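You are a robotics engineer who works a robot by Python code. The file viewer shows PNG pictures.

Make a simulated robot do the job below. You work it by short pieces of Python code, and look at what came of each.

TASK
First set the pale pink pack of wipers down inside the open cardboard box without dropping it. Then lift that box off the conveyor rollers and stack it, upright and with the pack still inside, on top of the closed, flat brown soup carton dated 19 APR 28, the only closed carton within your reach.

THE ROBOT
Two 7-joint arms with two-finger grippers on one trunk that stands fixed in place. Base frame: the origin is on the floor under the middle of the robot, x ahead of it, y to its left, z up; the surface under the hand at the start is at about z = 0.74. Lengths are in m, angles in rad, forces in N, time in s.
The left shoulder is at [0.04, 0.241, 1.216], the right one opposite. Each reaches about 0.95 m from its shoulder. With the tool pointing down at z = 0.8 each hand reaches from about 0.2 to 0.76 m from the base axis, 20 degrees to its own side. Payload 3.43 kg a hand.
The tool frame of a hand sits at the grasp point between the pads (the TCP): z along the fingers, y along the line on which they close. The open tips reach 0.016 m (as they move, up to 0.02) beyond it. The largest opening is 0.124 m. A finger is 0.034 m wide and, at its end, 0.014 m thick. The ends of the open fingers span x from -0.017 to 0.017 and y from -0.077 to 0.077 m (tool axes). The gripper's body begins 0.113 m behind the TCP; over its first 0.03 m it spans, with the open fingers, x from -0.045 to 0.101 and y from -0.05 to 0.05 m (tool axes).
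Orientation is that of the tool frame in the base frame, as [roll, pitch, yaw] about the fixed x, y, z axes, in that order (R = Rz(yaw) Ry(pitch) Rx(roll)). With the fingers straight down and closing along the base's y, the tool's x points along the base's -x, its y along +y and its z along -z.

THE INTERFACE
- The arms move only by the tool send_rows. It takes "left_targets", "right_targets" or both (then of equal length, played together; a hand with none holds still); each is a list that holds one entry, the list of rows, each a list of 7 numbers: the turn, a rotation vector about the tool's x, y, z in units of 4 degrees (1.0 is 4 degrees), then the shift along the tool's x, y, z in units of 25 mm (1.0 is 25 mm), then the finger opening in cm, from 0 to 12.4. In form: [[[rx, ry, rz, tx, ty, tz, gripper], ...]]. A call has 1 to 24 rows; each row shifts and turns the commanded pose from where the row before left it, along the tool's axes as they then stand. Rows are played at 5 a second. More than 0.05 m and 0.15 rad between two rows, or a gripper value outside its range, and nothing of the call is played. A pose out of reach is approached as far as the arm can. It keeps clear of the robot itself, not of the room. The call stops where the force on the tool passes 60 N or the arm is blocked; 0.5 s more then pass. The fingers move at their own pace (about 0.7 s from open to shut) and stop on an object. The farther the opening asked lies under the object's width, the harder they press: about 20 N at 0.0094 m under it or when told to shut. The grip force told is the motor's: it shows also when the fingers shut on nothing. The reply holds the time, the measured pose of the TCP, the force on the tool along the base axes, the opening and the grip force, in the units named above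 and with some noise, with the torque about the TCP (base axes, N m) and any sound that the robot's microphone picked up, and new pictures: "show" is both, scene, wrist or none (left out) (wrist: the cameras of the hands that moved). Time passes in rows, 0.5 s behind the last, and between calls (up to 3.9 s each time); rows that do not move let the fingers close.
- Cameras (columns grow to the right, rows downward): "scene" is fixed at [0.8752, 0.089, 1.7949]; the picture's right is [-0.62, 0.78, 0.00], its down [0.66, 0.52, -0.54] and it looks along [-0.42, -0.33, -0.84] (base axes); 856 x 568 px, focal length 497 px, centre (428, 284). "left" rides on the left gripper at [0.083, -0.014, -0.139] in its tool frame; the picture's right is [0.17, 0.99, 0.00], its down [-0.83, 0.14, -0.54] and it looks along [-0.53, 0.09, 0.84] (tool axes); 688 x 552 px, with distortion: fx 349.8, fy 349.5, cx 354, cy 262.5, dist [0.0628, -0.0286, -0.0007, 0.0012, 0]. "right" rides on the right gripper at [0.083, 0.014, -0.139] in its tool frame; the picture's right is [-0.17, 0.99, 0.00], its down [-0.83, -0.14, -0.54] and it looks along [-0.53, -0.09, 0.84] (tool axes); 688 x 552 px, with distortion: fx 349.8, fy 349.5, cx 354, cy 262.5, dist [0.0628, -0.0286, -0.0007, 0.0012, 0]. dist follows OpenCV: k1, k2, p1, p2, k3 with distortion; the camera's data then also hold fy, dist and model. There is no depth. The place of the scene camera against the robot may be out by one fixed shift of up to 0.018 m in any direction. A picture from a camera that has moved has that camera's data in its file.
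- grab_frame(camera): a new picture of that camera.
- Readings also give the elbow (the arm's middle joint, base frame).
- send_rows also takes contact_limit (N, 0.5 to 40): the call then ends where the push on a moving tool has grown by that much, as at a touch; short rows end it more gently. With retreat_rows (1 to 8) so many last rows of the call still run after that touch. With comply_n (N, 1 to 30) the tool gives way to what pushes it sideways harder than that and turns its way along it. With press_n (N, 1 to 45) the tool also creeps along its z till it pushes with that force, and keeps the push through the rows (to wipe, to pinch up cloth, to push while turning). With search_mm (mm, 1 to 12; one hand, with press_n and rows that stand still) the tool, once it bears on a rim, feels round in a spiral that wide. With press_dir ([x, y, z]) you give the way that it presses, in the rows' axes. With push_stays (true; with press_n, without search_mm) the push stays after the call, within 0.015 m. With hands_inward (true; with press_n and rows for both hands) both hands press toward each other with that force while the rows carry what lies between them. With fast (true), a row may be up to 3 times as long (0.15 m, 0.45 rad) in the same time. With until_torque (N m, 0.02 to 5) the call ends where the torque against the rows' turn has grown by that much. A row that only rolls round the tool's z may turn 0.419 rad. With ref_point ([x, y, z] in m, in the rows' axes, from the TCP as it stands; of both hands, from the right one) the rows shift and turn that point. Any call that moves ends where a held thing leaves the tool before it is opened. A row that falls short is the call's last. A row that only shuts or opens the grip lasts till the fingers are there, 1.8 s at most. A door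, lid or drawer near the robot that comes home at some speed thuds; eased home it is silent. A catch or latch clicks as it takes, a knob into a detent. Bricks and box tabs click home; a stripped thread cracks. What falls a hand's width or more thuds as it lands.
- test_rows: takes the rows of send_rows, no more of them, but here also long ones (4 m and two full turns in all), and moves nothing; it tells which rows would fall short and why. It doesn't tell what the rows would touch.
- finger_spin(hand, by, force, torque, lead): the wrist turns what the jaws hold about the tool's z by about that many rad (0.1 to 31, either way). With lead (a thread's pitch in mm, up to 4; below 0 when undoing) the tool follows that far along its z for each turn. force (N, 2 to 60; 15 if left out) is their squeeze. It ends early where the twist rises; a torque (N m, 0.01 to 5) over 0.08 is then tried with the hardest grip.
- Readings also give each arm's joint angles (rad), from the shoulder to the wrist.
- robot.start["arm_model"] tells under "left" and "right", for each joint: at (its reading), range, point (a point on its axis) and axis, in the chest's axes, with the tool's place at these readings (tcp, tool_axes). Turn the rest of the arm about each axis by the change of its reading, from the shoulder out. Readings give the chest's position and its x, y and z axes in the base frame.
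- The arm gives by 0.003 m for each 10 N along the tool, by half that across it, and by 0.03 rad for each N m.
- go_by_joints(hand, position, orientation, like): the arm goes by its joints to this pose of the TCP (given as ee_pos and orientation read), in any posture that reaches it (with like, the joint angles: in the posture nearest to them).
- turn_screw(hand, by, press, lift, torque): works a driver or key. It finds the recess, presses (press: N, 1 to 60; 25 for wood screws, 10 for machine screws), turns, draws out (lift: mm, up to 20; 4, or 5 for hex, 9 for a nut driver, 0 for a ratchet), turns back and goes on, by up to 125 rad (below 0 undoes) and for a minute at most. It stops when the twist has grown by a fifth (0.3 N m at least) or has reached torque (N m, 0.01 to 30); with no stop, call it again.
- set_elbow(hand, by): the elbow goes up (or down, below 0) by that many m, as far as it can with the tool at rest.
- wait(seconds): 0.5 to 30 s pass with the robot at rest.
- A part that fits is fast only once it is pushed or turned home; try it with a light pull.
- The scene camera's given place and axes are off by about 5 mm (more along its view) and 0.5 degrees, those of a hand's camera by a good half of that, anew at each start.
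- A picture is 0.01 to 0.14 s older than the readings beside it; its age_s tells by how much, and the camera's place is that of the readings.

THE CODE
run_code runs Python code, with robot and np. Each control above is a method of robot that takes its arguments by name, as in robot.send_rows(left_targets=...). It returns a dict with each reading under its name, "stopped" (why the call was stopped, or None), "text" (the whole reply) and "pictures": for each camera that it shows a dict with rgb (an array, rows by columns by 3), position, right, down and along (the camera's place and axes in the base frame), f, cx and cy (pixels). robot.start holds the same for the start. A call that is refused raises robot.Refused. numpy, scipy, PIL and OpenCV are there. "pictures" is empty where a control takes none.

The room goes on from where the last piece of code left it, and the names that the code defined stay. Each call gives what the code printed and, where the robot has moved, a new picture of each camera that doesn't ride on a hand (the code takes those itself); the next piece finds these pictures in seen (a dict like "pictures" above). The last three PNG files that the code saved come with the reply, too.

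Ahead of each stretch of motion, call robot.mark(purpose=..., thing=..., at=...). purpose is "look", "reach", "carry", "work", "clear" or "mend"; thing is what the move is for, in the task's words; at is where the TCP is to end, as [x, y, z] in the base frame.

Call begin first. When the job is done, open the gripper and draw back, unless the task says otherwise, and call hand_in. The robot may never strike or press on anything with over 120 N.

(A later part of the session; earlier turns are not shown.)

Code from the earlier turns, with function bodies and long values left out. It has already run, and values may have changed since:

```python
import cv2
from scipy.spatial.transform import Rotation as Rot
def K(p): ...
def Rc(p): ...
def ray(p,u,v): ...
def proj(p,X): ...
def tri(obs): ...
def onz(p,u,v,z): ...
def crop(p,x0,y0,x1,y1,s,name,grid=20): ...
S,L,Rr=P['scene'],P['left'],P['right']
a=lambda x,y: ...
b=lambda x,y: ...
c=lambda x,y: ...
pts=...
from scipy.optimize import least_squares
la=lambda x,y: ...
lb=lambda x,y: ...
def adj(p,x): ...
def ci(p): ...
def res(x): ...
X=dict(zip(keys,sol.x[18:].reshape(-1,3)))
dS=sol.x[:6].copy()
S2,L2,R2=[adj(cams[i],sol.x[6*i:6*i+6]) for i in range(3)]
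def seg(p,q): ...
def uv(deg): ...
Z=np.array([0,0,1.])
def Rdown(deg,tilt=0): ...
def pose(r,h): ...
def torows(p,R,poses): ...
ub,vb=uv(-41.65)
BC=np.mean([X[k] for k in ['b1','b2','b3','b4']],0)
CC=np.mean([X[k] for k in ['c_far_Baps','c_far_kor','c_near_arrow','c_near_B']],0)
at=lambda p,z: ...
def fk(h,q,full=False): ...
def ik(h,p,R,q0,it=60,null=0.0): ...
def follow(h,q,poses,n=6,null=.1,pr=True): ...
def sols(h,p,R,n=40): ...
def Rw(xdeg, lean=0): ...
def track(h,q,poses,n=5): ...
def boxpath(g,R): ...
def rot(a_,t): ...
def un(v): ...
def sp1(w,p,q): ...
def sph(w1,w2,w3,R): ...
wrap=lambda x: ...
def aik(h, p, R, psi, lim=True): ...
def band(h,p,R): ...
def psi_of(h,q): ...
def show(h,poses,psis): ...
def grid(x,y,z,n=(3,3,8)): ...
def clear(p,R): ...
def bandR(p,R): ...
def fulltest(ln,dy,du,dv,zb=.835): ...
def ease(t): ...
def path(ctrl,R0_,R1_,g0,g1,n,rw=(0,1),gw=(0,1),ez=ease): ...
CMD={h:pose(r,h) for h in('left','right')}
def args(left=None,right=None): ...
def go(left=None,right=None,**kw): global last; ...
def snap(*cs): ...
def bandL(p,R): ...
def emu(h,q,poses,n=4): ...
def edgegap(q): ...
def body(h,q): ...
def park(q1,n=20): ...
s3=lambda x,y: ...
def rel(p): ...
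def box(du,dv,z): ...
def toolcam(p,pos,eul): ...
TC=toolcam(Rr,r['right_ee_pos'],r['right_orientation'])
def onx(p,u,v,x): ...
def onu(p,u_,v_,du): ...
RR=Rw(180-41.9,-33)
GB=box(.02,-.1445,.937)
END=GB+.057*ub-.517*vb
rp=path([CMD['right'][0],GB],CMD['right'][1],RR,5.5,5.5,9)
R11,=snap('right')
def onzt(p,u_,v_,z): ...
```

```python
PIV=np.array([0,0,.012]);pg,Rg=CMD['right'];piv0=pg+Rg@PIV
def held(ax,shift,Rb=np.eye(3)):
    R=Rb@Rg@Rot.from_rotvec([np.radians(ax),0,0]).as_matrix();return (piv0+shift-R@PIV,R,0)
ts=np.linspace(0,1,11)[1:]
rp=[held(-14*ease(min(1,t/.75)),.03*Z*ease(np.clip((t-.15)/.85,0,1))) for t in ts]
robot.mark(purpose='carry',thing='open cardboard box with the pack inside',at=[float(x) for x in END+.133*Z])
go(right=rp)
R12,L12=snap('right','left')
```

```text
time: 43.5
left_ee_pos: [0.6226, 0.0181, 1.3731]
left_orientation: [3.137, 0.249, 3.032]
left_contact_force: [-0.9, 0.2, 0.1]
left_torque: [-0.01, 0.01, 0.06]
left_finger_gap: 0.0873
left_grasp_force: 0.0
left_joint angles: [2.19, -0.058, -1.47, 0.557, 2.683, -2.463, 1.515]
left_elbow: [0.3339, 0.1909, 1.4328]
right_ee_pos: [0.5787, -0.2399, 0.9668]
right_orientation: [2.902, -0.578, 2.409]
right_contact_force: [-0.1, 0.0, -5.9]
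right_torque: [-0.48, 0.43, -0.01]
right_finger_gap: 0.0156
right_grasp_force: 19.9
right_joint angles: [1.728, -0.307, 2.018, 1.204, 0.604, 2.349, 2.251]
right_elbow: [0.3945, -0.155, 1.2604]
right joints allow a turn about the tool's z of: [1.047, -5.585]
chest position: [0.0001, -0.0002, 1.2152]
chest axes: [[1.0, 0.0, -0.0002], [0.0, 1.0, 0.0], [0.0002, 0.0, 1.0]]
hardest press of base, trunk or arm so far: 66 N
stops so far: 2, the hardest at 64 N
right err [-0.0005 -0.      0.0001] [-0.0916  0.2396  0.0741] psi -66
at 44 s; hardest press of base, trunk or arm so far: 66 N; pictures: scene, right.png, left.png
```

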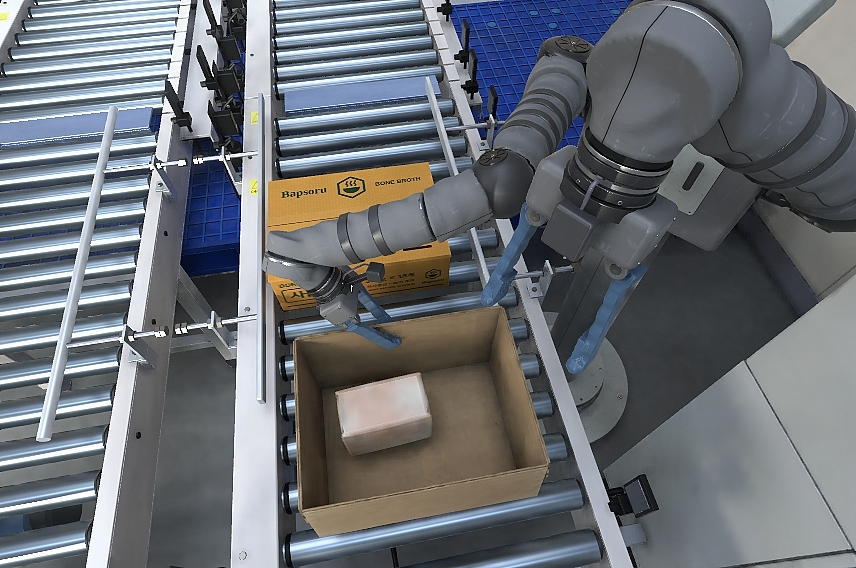

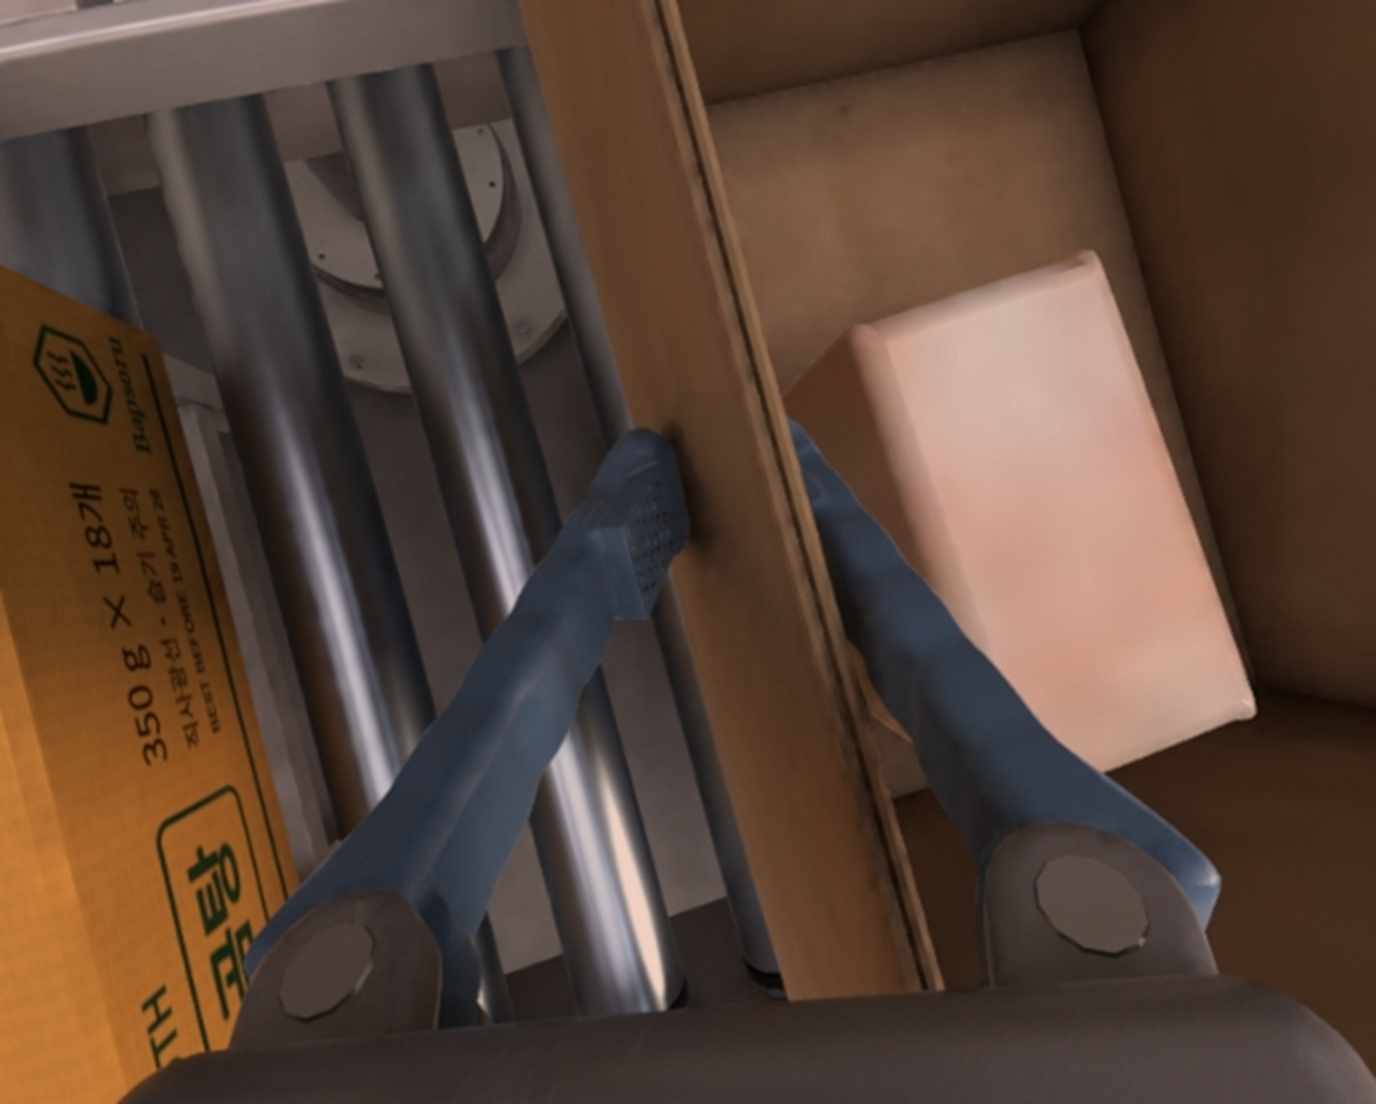

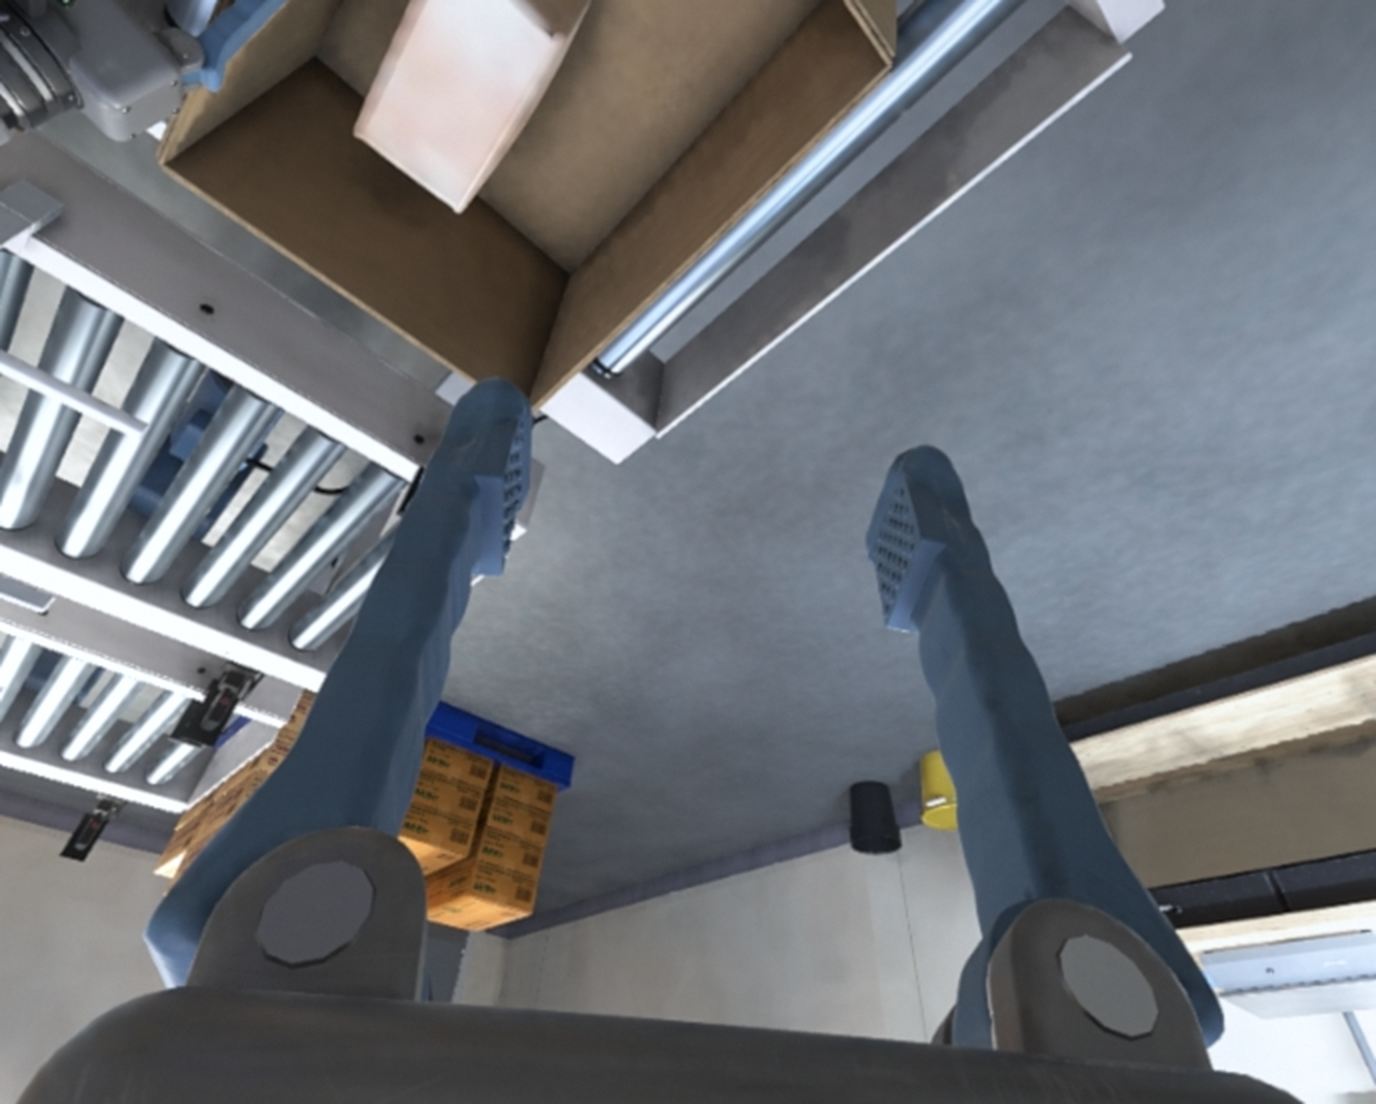

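```python
S12=adj(seen['scene'],dS)
crop(S12,280,295,560,555,4,'b.png')
Bm=np.array([ub,vb,Z]).T
M={k:X[k]-BC for k in['b1','b2','b3','b4','f1']}
# track the rim corners by template matching against the first scene picture
def track_pt(p0,p1,uv0,guess,w=9,s=9):
    g=lambda p:cv2.cvtColor(p['rgb'],cv2.COLOR_RGB2LAB).astype(np.float32)
    up_=lambda im:cv2.resize(im,None,fx=4,fy=4,interpolation=cv2.INTER_CUBIC)
    T=up_(cv2.getRectSubPix(g(p0),(2*w+1,2*w+1),tuple(map(float,uv0))));I=up_(cv2.getRectSubPix(g(p1),(2*(w+s)+1,2*(w+s)+1),tuple(map(float,guess))))
    m=cv2.matchTemplate(I,T,cv2.TM_CCOEFF_NORMED);y,x=np.unravel_index(m.argmax(),m.shape);return np.array(guess)+[x/4-s,y/4-s],m.max()
for k,g_ in dict(b1=(294.5,338),b2=(302,511),b3=(549,463),b4=(500,307)).items():
    print(k,pts[k][0][1:],track_pt(S,S12,pts[k][0][1:],g_,6,4))
```

```text
b1 (298.0, 344.5) (array([295., 342.]), np.float32(0.18193595))
b2 (305.75, 512.0) (array([301.75, 511.  ]), np.float32(0.8962309))
b3 (544.0, 465.75) (array([548.  , 464.75]), np.float32(0.933178))
b4 (498.0, 313.25) (array([502., 311.]), np.float32(0.6048405))
at 44 s; hardest press of base, trunk or arm so far: 66 N; pictures: b.png
```

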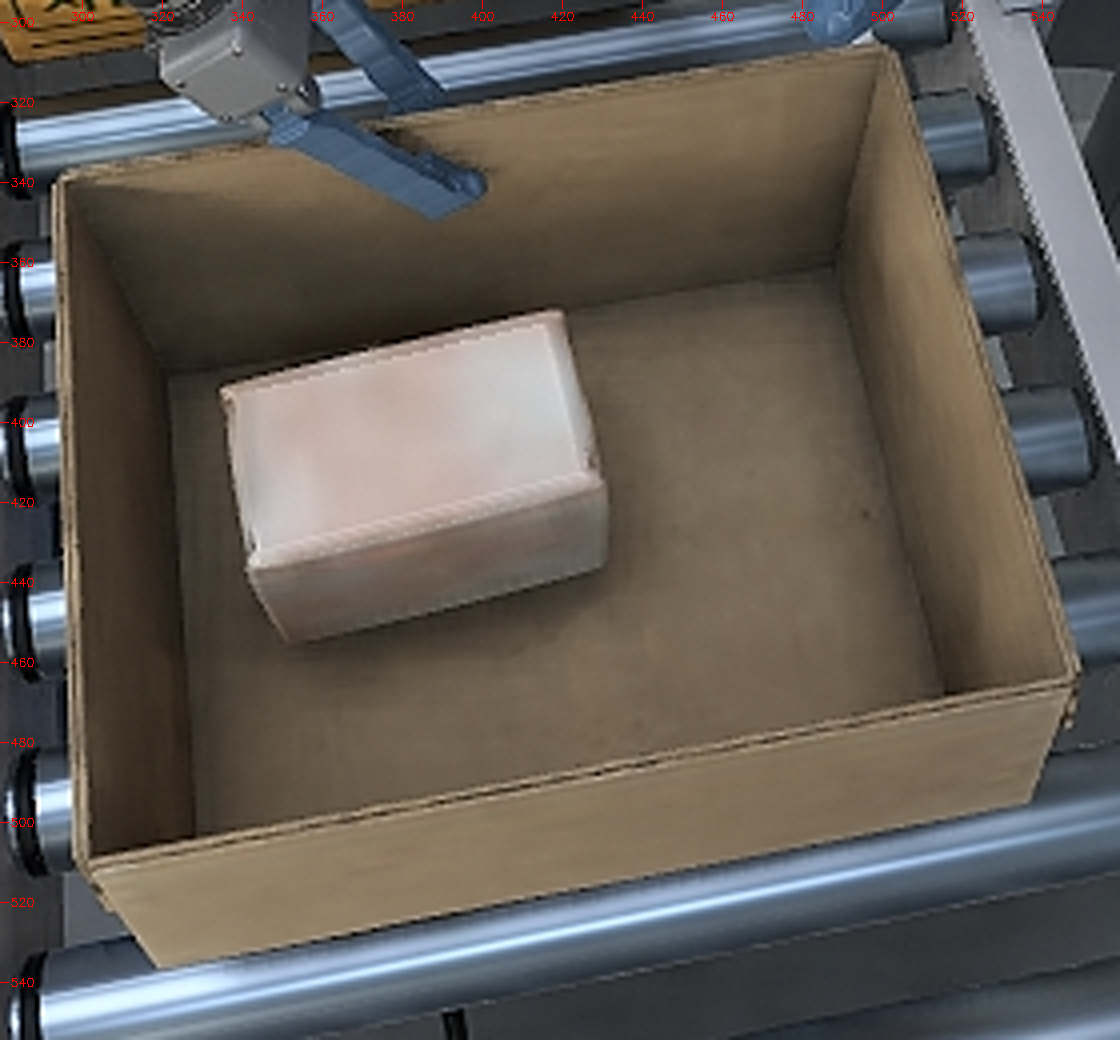

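```python
M['f4']=onz(S2,*b(828,286)[1:],.7505)-BC
M['o2']=onz(S2,*b(169,970)[1:],.746)-BC;M['o3']=onz(S2,*b(1016,806)[1:],.746)-BC
for k,xy,z in [('b1',(74,200),.9845),('b2',(105,870),.9845),('b3',(1058,685),.9845),('b4',(874,75),.9845),('f1',(172,397),.7505)]: M[k]=onz(S2,*b(*xy)[1:],z)-BC
print({k:np.round(rel(v+BC),3).tolist() for k,v in M.items()})
def fitbox(obs,x0=np.zeros(6)):
    f=lambda x:np.concatenate([proj(p,BC+x[:3]+Rot.from_rotvec(x[3:]).as_matrix()@M[k])[0]-[u_,v_] for k,(p,u_,v_) in obs])
    s=least_squares(f,x0);print('shift uvz',Bm.T@s.x[:3],'rot deg uvz',np.degrees(Bm.T@s.x[3:]),'rms',np.sqrt(np.mean(s.fun**2)));return s.x
ob=[(k,(S2,)+b(*xy)[1:]) for k,xy in dict(b1=(61,179),b2=(89,867),b3=(1074,680),b4=(888,50),f1=(168,375),f4=(836,265),o2=(160,968),o3=(1029,800)).items()]
xb=fitbox(ob)
CCn=CC-.002*ub-.002*vb
SH=at(CCn-BC-xb[:3],0);print(Bm.T@SH)
pc,Rc0=CMD['right']
Rfix=Rot.from_rotvec([0,0,np.radians(-42.3+41.65)]).as_matrix()@Rot.from_rotvec(-xb[3:]).as_matrix()
bc_now=BC+xb[:3]
PEND=at(CCn,BC[2]+.131)+Rfix@(pc-bc_now);REND=Rfix@Rc0;print('end',PEND,rel(PEND))
zc=PEND[2]+.045
rp=path([pc,pc+.06*Z,at(pc-.09*vb+.015*ub,zc),at(PEND+.06*vb,zc+.003),PEND+.03*Z],Rc0,REND,0,0,24)
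qs,es=emu('right',np.array(last['right_joint angles']),rp)
for (p,_,g),q,e in zip(rp,qs,es): print(np.round(rel(p),3),'bottom',round(p[2]-PEND[2]+.877,3),np.round(q,2),round(e,4),np.round(fk('right',q,True)[2][3],2))
print(robot.test_rows(**args(right=rp))['text'])
```

```text
{'b1': [0.184, -0.14, 0.984], 'b2': [0.184, 0.139, 0.984], 'b3': [-0.185, 0.14, 0.984], 'b4': [-0.184, -0.138, 0.984], 'f1': [0.183, -0.135, 0.75], 'f4': [-0.184, -0.134, 0.75], 'o2': [0.203, 0.144, 0.746], 'o3': [-0.209, 0.147, 0.746]}
shift uvz [-0.0001  0.0039  0.0283] rot deg uvz [-0.6131  0.2994 -0.2332] rms 0.41543227162833485
[ 0.0567 -0.5232  0.    ]
end [ 0.2735 -0.6677  1.0678] [ 0.0757 -0.6703  1.0678]
[ 0.02  -0.147  0.97 ] bottom 0.779 [ 1.73 -0.31  2.02  1.2   0.6   2.35  2.25] 0.0 [ 0.39 -0.16  1.26]
[ 0.02  -0.148  0.979] bottom 0.788 [ 1.75 -0.31  2.02  1.21  0.58  2.36  2.25] 0.0 [ 0.39 -0.16  1.27]
[ 0.02  -0.15   0.993] bottom 0.802 [ 1.78 -0.3   2.03  1.22  0.54  2.38  2.24] 0.0 [ 0.39 -0.16  1.28]
[ 0.021 -0.154  1.011] bottom 0.82 [ 1.82 -0.3   2.05  1.23  0.49  2.4   2.22] 0.0 [ 0.39 -0.16  1.29]
[ 0.022 -0.163  1.032] bottom 0.841 [ 1.87 -0.29  2.06  1.25  0.43  2.42  2.2 ] 0.0 [ 0.39 -0.16  1.31]
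[ 0.025 -0.178  1.054] bottom 0.863 [ 1.93 -0.26  2.08  1.27  0.36  2.43  2.17] 0.0001 [ 0.38 -0.17  1.33]
[ 0.028 -0.199  1.075] bottom 0.884 [ 1.98 -0.23  2.1   1.29  0.28  2.44  2.14] 0.0001 [ 0.38 -0.18  1.35]
[ 0.032 -0.227  1.09 ] bottom 0.899 [ 2.03 -0.19  2.12  1.32  0.21  2.44  2.09] 0.0001 [ 0.37 -0.2   1.36]
[ 0.037 -0.26   1.1  ] bottom 0.909 [ 2.07 -0.15  2.12  1.35  0.15  2.42  2.05] 0.0001 [ 0.37 -0.21  1.38]
[ 0.041 -0.296  1.106] bottom 0.915 [ 2.11 -0.1   2.12  1.38  0.1   2.4   2.01] 0.0001 [ 0.36 -0.23  1.39]
[ 0.045 -0.332  1.11 ] bottom 0.92 [ 2.13 -0.04  2.11  1.4   0.05  2.37  1.97] 0.0001 [ 0.36 -0.25  1.4 ]
[ 0.049 -0.37   1.113] bottom 0.922 [2.16 0.02 2.1  1.41 0.01 2.35 1.93] 0.0001 [ 0.35 -0.28  1.4 ]
[ 0.053 -0.407  1.114] bottom 0.923 [ 2.18  0.08  2.08  1.41 -0.04  2.33  1.9 ] 0.0001 [ 0.35 -0.3   1.41]
[ 0.057 -0.444  1.114] bottom 0.924 [ 2.19  0.15  2.06  1.39 -0.08  2.31  1.86] 0.0001 [ 0.34 -0.32  1.41]
[ 0.061 -0.48   1.114] bottom 0.923 [ 2.21  0.22  2.05  1.37 -0.12  2.3   1.84] 0.0001 [ 0.33 -0.35  1.41]
[ 0.065 -0.515  1.114] bottom 0.923 [ 2.22  0.29  2.03  1.34 -0.16  2.29  1.81] 0.0001 [ 0.32 -0.37  1.41]
[ 0.068 -0.547  1.113] bottom 0.922 [ 2.23  0.36  2.02  1.3  -0.21  2.29  1.78] 0.0001 [ 0.31 -0.4   1.41]
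[ 0.07  -0.577  1.111] bottom 0.92 [ 2.25  0.42  2.    1.25 -0.25  2.29  1.76] 0.0001 [ 0.3  -0.42  1.41]
[ 0.072 -0.603  1.109] bottom 0.918 [ 2.26  0.48  1.99  1.21 -0.28  2.3   1.74] 0.0001 [ 0.29 -0.44  1.4 ]
[ 0.074 -0.626  1.106] bottom 0.916 [ 2.26  0.54  1.99  1.17 -0.32  2.31  1.72] 0.0001 [ 0.28 -0.45  1.4 ]
[ 0.075 -0.645  1.104] bottom 0.913 [ 2.27  0.58  1.98  1.13 -0.34  2.32  1.7 ] 0.0 [ 0.27 -0.47  1.39]
[ 0.075 -0.659  1.101] bottom 0.91 [ 2.27  0.61  1.98  1.1  -0.36  2.32  1.69] 0.0 [ 0.26 -0.48  1.39]
[ 0.076 -0.667  1.099] bottom 0.908 [ 2.27  0.64  1.98  1.08 -0.37  2.33  1.68] 0.0 [ 0.26 -0.48  1.38]
[ 0.076 -0.67   1.098] bottom 0.907 [ 2.27  0.64  1.98  1.07 -0.37  2.33  1.68] 0.0 [ 0.26 -0.48  1.38]
every row is in reach
at 44 s; hardest press of base, trunk or arm so far: 66 N; pictures: scene
```

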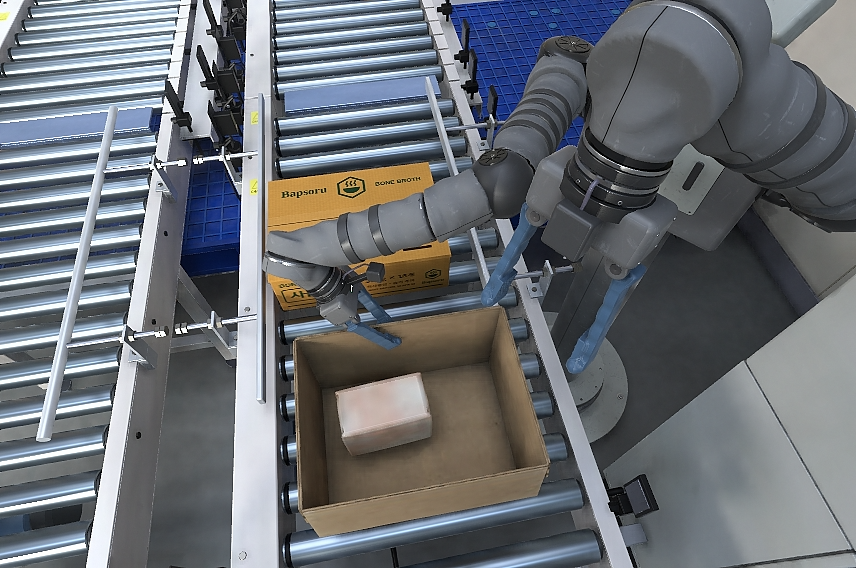

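```python
robot.mark(purpose='carry',thing='open cardboard box with the pack inside',at=[float(x) for x in PEND])
go(right=rp)
R13,S13=snap('right','scene')
crop(S13,220,50,500,330,4,'b.png')
```

```text
time: 48.8
left_ee_pos: [0.6238, 0.0178, 1.3737]
left_orientation: [3.137, 0.249, 3.032]
left_contact_force: [0.3, 0.3, 0.6]
left_torque: [0.0, 0.03, 0.0]
left_finger_gap: 0.0873
left_grasp_force: 0.0
left_joint angles: [2.19, -0.056, -1.47, 0.557, 2.683, -2.463, 1.515]
left_elbow: [0.3339, 0.1909, 1.4328]
right_ee_pos: [0.2739, -0.6682, 1.0987]
right_orientation: [2.891, -0.573, 2.41]
right_contact_force: [0.4, -0.2, -5.9]
right_torque: [-0.47, 0.46, 0.01]
right_finger_gap: 0.0156
right_grasp_force: 20.1
right_joint angles: [2.26, 0.641, 1.972, 1.065, -0.375, 2.337, 1.669]
right_elbow: [0.2621, -0.4822, 1.3801]
right joints allow a turn about the tool's z of: [1.92, -5.236]
chest position: [-0.0, -0.0004, 1.2152]
chest axes: [[1.0, 0.0, -0.0001], [0.0, 1.0, 0.0002], [0.0001, -0.0002, 1.0]]
hardest press of base, trunk or arm so far: 66 N
stops so far: 2, the hardest at 64 N
right err [ 0.0004 -0.0005  0.0009] [-0.1452  0.3058  0.205 ] psi -35
at 49 s; hardest press of base, trunk or arm so far: 66 N; pictures: scene, right.png, scene.png, b.png
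```

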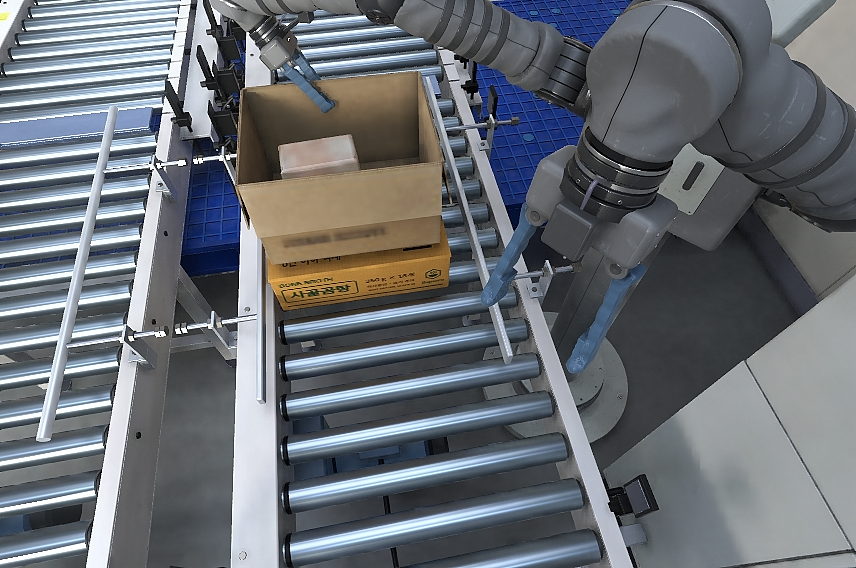

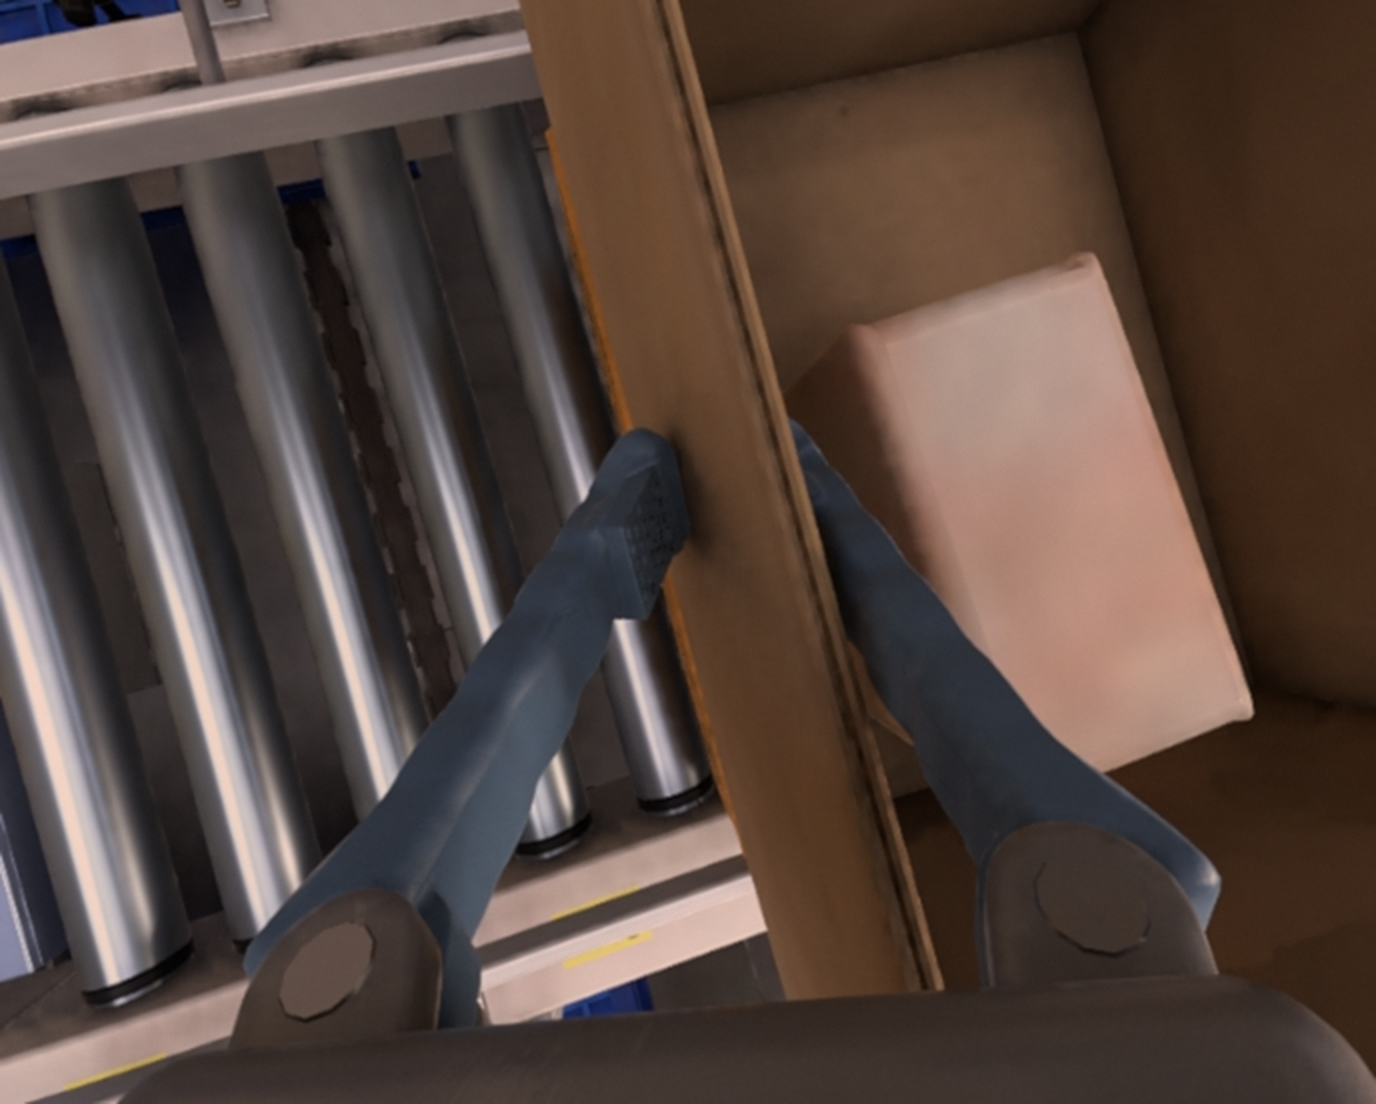

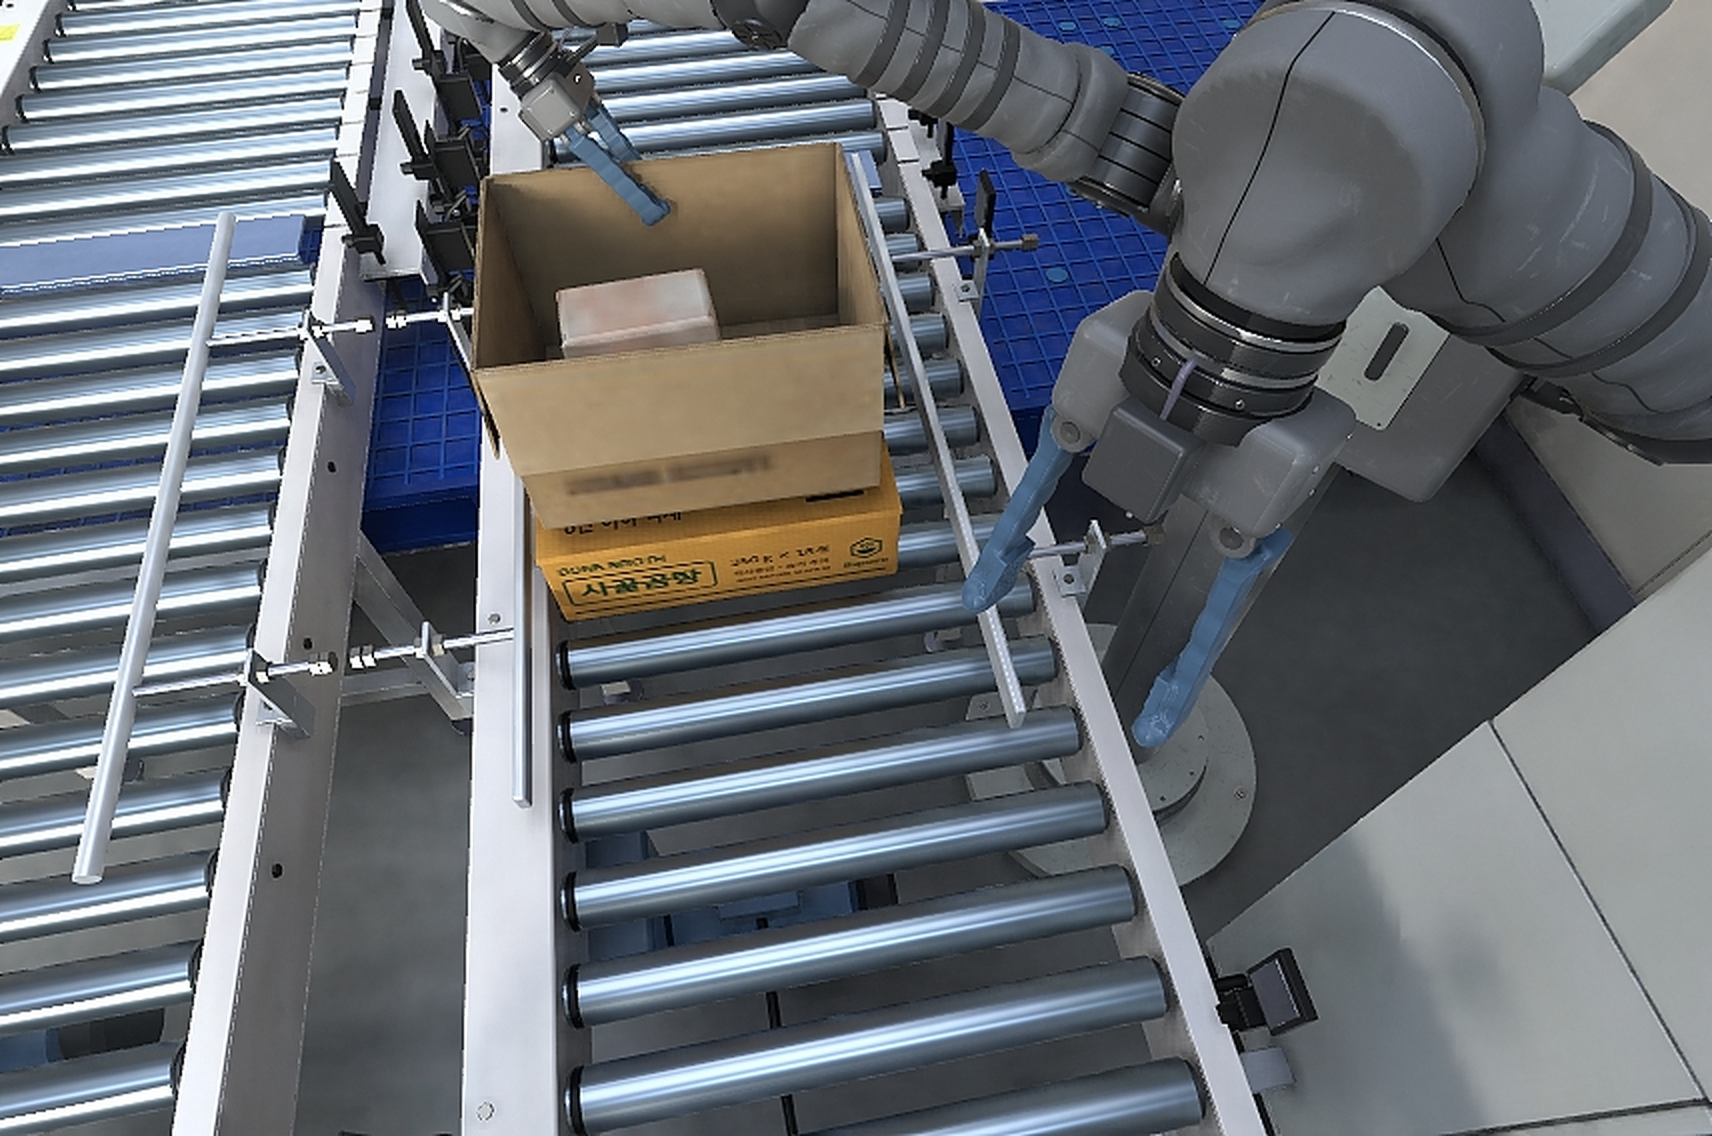

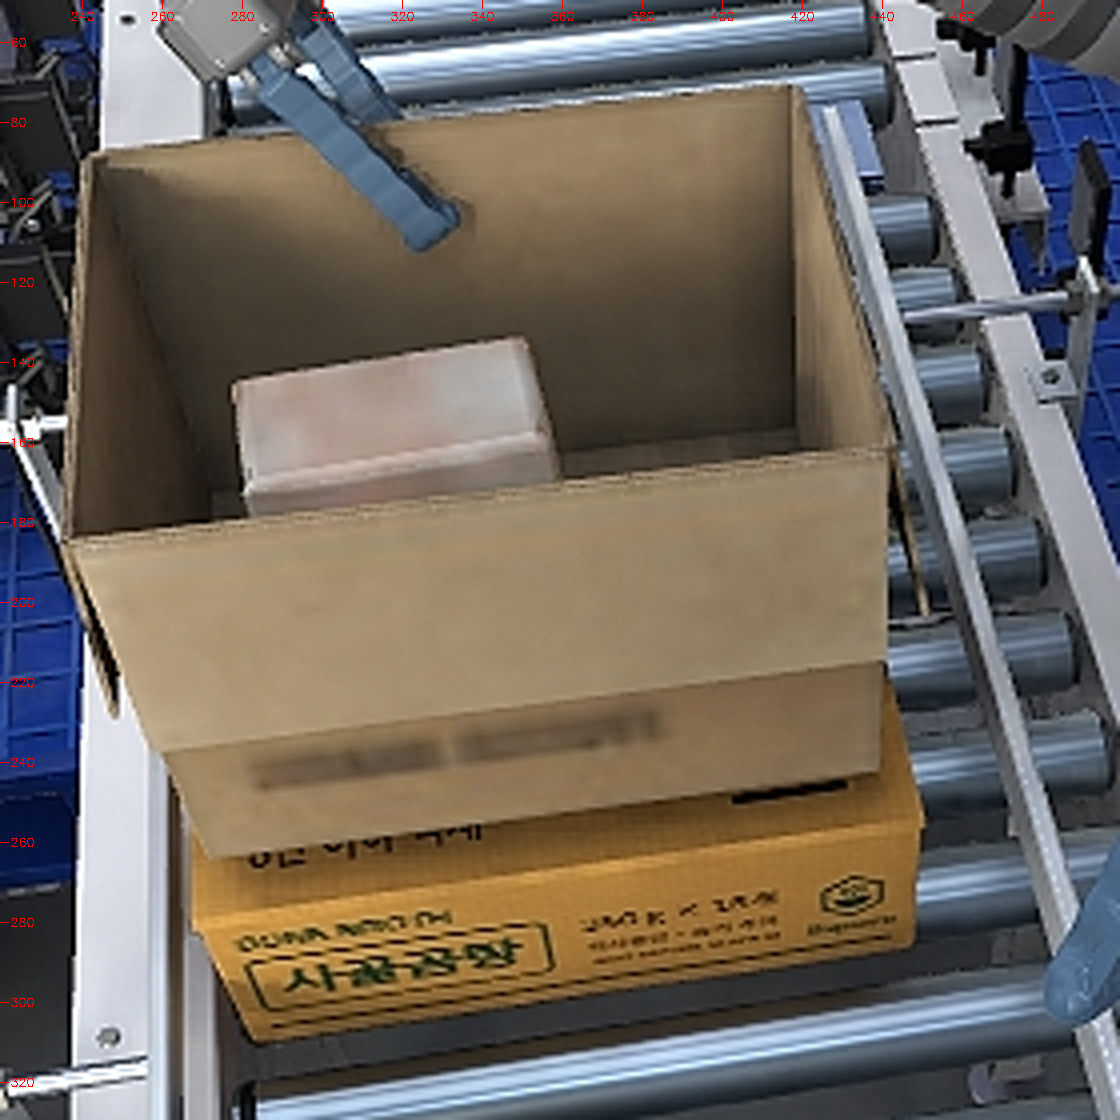

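```python
d_=lambda x,y:(S2,220+x/4-.5,50+y/4-.5)
uc,vc=uv(-42.3);relc=lambda p:np.array([(p-CC)@uc,(p-CC)@vc,p[2]])
xb=fitbox([(k,d_(*xy)) for k,xy in dict(b1=(92,157),b2=(68,540),b3=(889,447),b4=(795,88),f4=(797,428),f1=(211,491)).items()],np.r_[CC[:2]-BC[:2],.16,0,0,0])
print('box centre',relc(BC+xb[:3]))
bb=[relc(onz(*d_(*xy),.908)) for xy in [(213,858),(878,771)]];print('box bottom',bb)
print('carton',[relc(onz(*d_(*xy),.8745)) for xy in [(192,922),(922,822)]],relc(onz(R13,546/2,131/2,.8745)),relc(onz(R13,728/2,812/2,.8745)))
assert np.abs(relc(BC+xb[:3])[:2]).max()<.01
pc=CMD['right'][0]
rp=path([pc,pc-.018*Z],REND,REND,0,0,4,ez=lambda t:t)+path([pc-.018*Z,pc-.042*Z],REND,REND,0,0,12,ez=lambda t:t)
go(right=rp,contact_limit=6)
```

```text
shift uvz [ 0.0604 -0.5263  0.1591] rot deg uvz [ 0.3582 -0.3893 -0.8259] rms 0.3683056184369424
box centre [ 0.0019 -0.0089  1.1436]
box bottom [array([0.1851, 0.1344, 0.908 ]), array([-0.1807,  0.137 ,  0.908 ])]
carton [array([0.2052, 0.1507, 0.8745]), array([-0.2041,  0.1518,  0.8745])] [-0.2078 -0.154   0.8745] [ 0.1743 -0.1573  0.8745]
time: 51.5
left_ee_pos: [0.6237, 0.0179, 1.3737]
left_orientation: [3.137, 0.249, 3.032]
left_contact_force: [0.4, 0.4, -0.4]
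left_torque: [-0.04, -0.01, 0.0]
left_finger_gap: 0.0873
left_grasp_force: 0.0
left_joint angles: [2.19, -0.058, -1.47, 0.557, 2.683, -2.463, 1.515]
left_elbow: [0.3339, 0.1909, 1.4328]
right_ee_pos: [0.2729, -0.6697, 1.0718]
right_orientation: [2.887, -0.573, 2.41]
right_contact_force: [-0.1, 0.1, -5.1]
right_torque: [-0.54, 0.39, 0.0]
right_finger_gap: 0.0156
right_grasp_force: 20.0
right_joint angles: [2.208, 0.653, 1.991, 1.086, -0.295, 2.267, 1.696]
right_elbow: [0.2688, -0.485, 1.3678]
right joints allow a turn about the tool's z of: [1.92, -5.236]
chest position: [-0.0, -0.0003, 1.2152]
chest axes: [[1.0, 0.0, -0.0001], [0.0, 1.0, 0.0001], [0.0001, -0.0001, 1.0]]
hardest press of base, trunk or arm so far: 66 N
stops so far: 2, the hardest at 64 N
stopped in row 11 (right hand): the force on the tool changed by as much as was asked; the commanded pose now lies on the row's line, as far along as the tool got
right err [-0.0006 -0.002   0.016 ] [-0.0018  0.1771  0.081 ] psi -36
at 51 s; hardest press of base, trunk or arm so far: 66 N; pictures: scene
```

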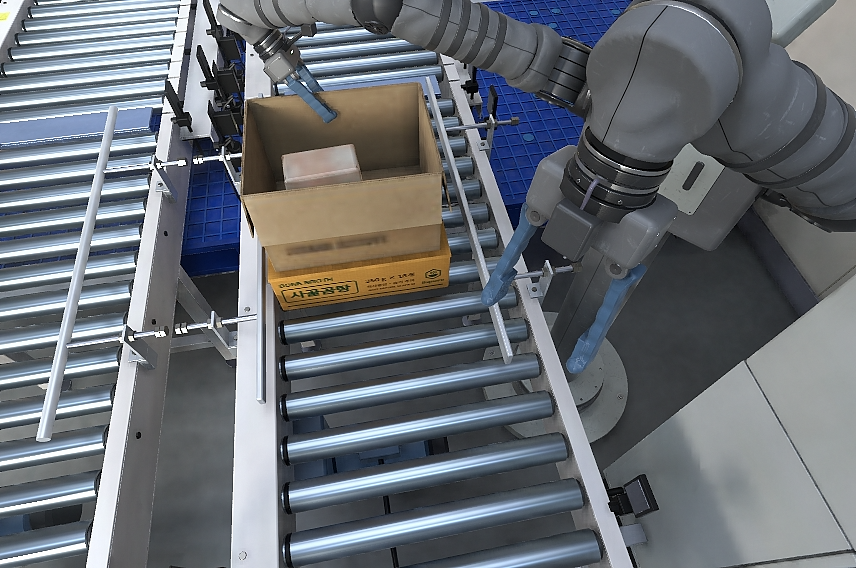

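```python
pc,Rc1=CMD['right'];pv_=pc+Rc1@PIV
def st(ax,dz):
    R=Rc1@Rot.from_rotvec([np.radians(ax),0,0]).as_matrix();return (pv_+dz*Z-R@PIV,R,0)
go(right=[st(.8,-.0008),st(1.7,-.0015),st(2.5,-.002),st(2.5,-.002),st(2.5,-.002)])
```

```text
time: 52.5
left_ee_pos: [0.6236, 0.0179, 1.3737]
left_orientation: [3.137, 0.249, 3.032]
left_contact_force: [0.4, 0.3, 0.3]
left_mean force: [0.24, 0.31, -0.13]
left_torque: [0.04, 0.01, 0.0]
left_finger_gap: 0.0873
left_grasp_force: 0.1
left_joint angles: [2.19, -0.058, -1.47, 0.557, 2.683, -2.463, 1.515]
left_elbow: [0.3339, 0.1909, 1.4328]
right_ee_pos: [0.2745, -0.6683, 1.071]
right_orientation: [2.912, -0.578, 2.415]
right_contact_force: [0.1, -0.9, -0.2]
right_mean force: [-0.48, -0.58, 0.26]
right_torque: [-0.03, 0.22, -0.19]
right_finger_gap: 0.0156
right_grasp_force: 19.6
right_joint angles: [2.194, 0.639, 1.991, 1.084, -0.298, 2.262, 1.698]
right_elbow: [0.2711, -0.4832, 1.3682]
right joints allow a turn about the tool's z of: [2.094, -5.411]
chest position: [-0.0001, -0.0002, 1.2152]
chest axes: [[1.0, 0.0, 0.0], [0.0, 1.0, 0.0], [0.0, 0.0, 1.0]]
hardest press of base, trunk or arm so far: 66 N
stops so far: 2, the hardest at 64 N
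right err [0.0012 0.0011 0.0011] [ 0.8588 -0.383  -0.2946] psi -37
at 53 s; hardest press of base, trunk or arm so far: 66 N; pictures: scene
```

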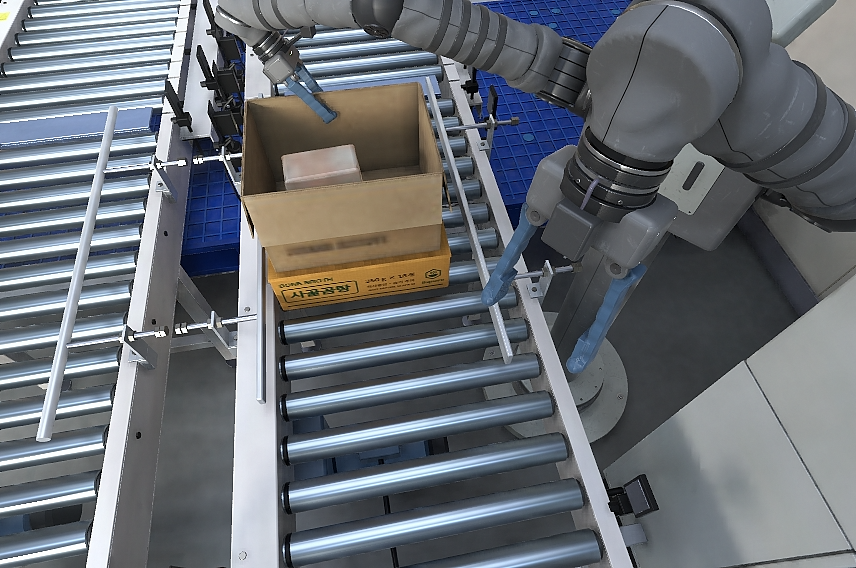

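```python
pc,Rc1=CMD['right'];top=pc+.16*Z
rp=[(pc,Rc1,5.5)]*2+path([pc,top],Rc1,Rc1,5.5,5.5,11)
qs,es=emu('right',np.array(last['right_joint angles']),rp);print(qs[-1],es.max(),fk('right',qs[-1],True)[2][[3,5]])
robot.mark(purpose='clear',thing='open cardboard box',at=[float(x) for x in top])
go(right=rp)
R14,S14=snap('right','scene')
crop(S14,220,50,500,330,4,'b.png')
```

```text
[ 2.6773  0.7147  2.2579  0.8613 -1.2686  2.8323  1.6037] 0.001782098325019326 [[ 0.1744 -0.4997  1.4396]
 [ 0.3348 -0.7928  1.4309]]
time: 56.5
left_ee_pos: [0.6237, 0.0181, 1.3737]
left_orientation: [3.137, 0.249, 3.032]
left_contact_force: [0.0, 0.1, -0.7]
left_torque: [0.0, 0.01, -0.02]
left_finger_gap: 0.0873
left_grasp_force: 0.0
left_joint angles: [2.19, -0.058, -1.47, 0.557, 2.683, -2.463, 1.515]
left_elbow: [0.3339, 0.1909, 1.4328]
right_ee_pos: [0.2749, -0.6689, 1.2282]
right_orientation: [2.933, -0.57, 2.412]
right_contact_force: [0.5, -0.3, -0.2]
right_torque: [-0.02, 0.0, -0.01]
right_finger_gap: 0.0548
right_grasp_force: 0.0
right_joint angles: [2.615, 0.681, 2.171, 0.859, -1.187, 2.847, 1.522]
right_elbow: [0.1873, -0.4909, 1.44]
right joints allow a turn about the tool's z of: [1.571, -4.712]
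chest position: [-0.0001, -0.0002, 1.2152]
chest axes: [[1.0, 0.0, 0.0], [0.0, 1.0, 0.0], [0.0, 0.0, 1.0]]
hardest press of base, trunk or arm so far: 66 N
stops so far: 2, the hardest at 64 N
right err [ 0.0016  0.0005 -0.0017] [-0.1996 -0.0519  0.1879] psi -6
at 57 s; hardest press of base, trunk or arm so far: 66 N; pictures: scene, right.png, scene.png, b.png
```

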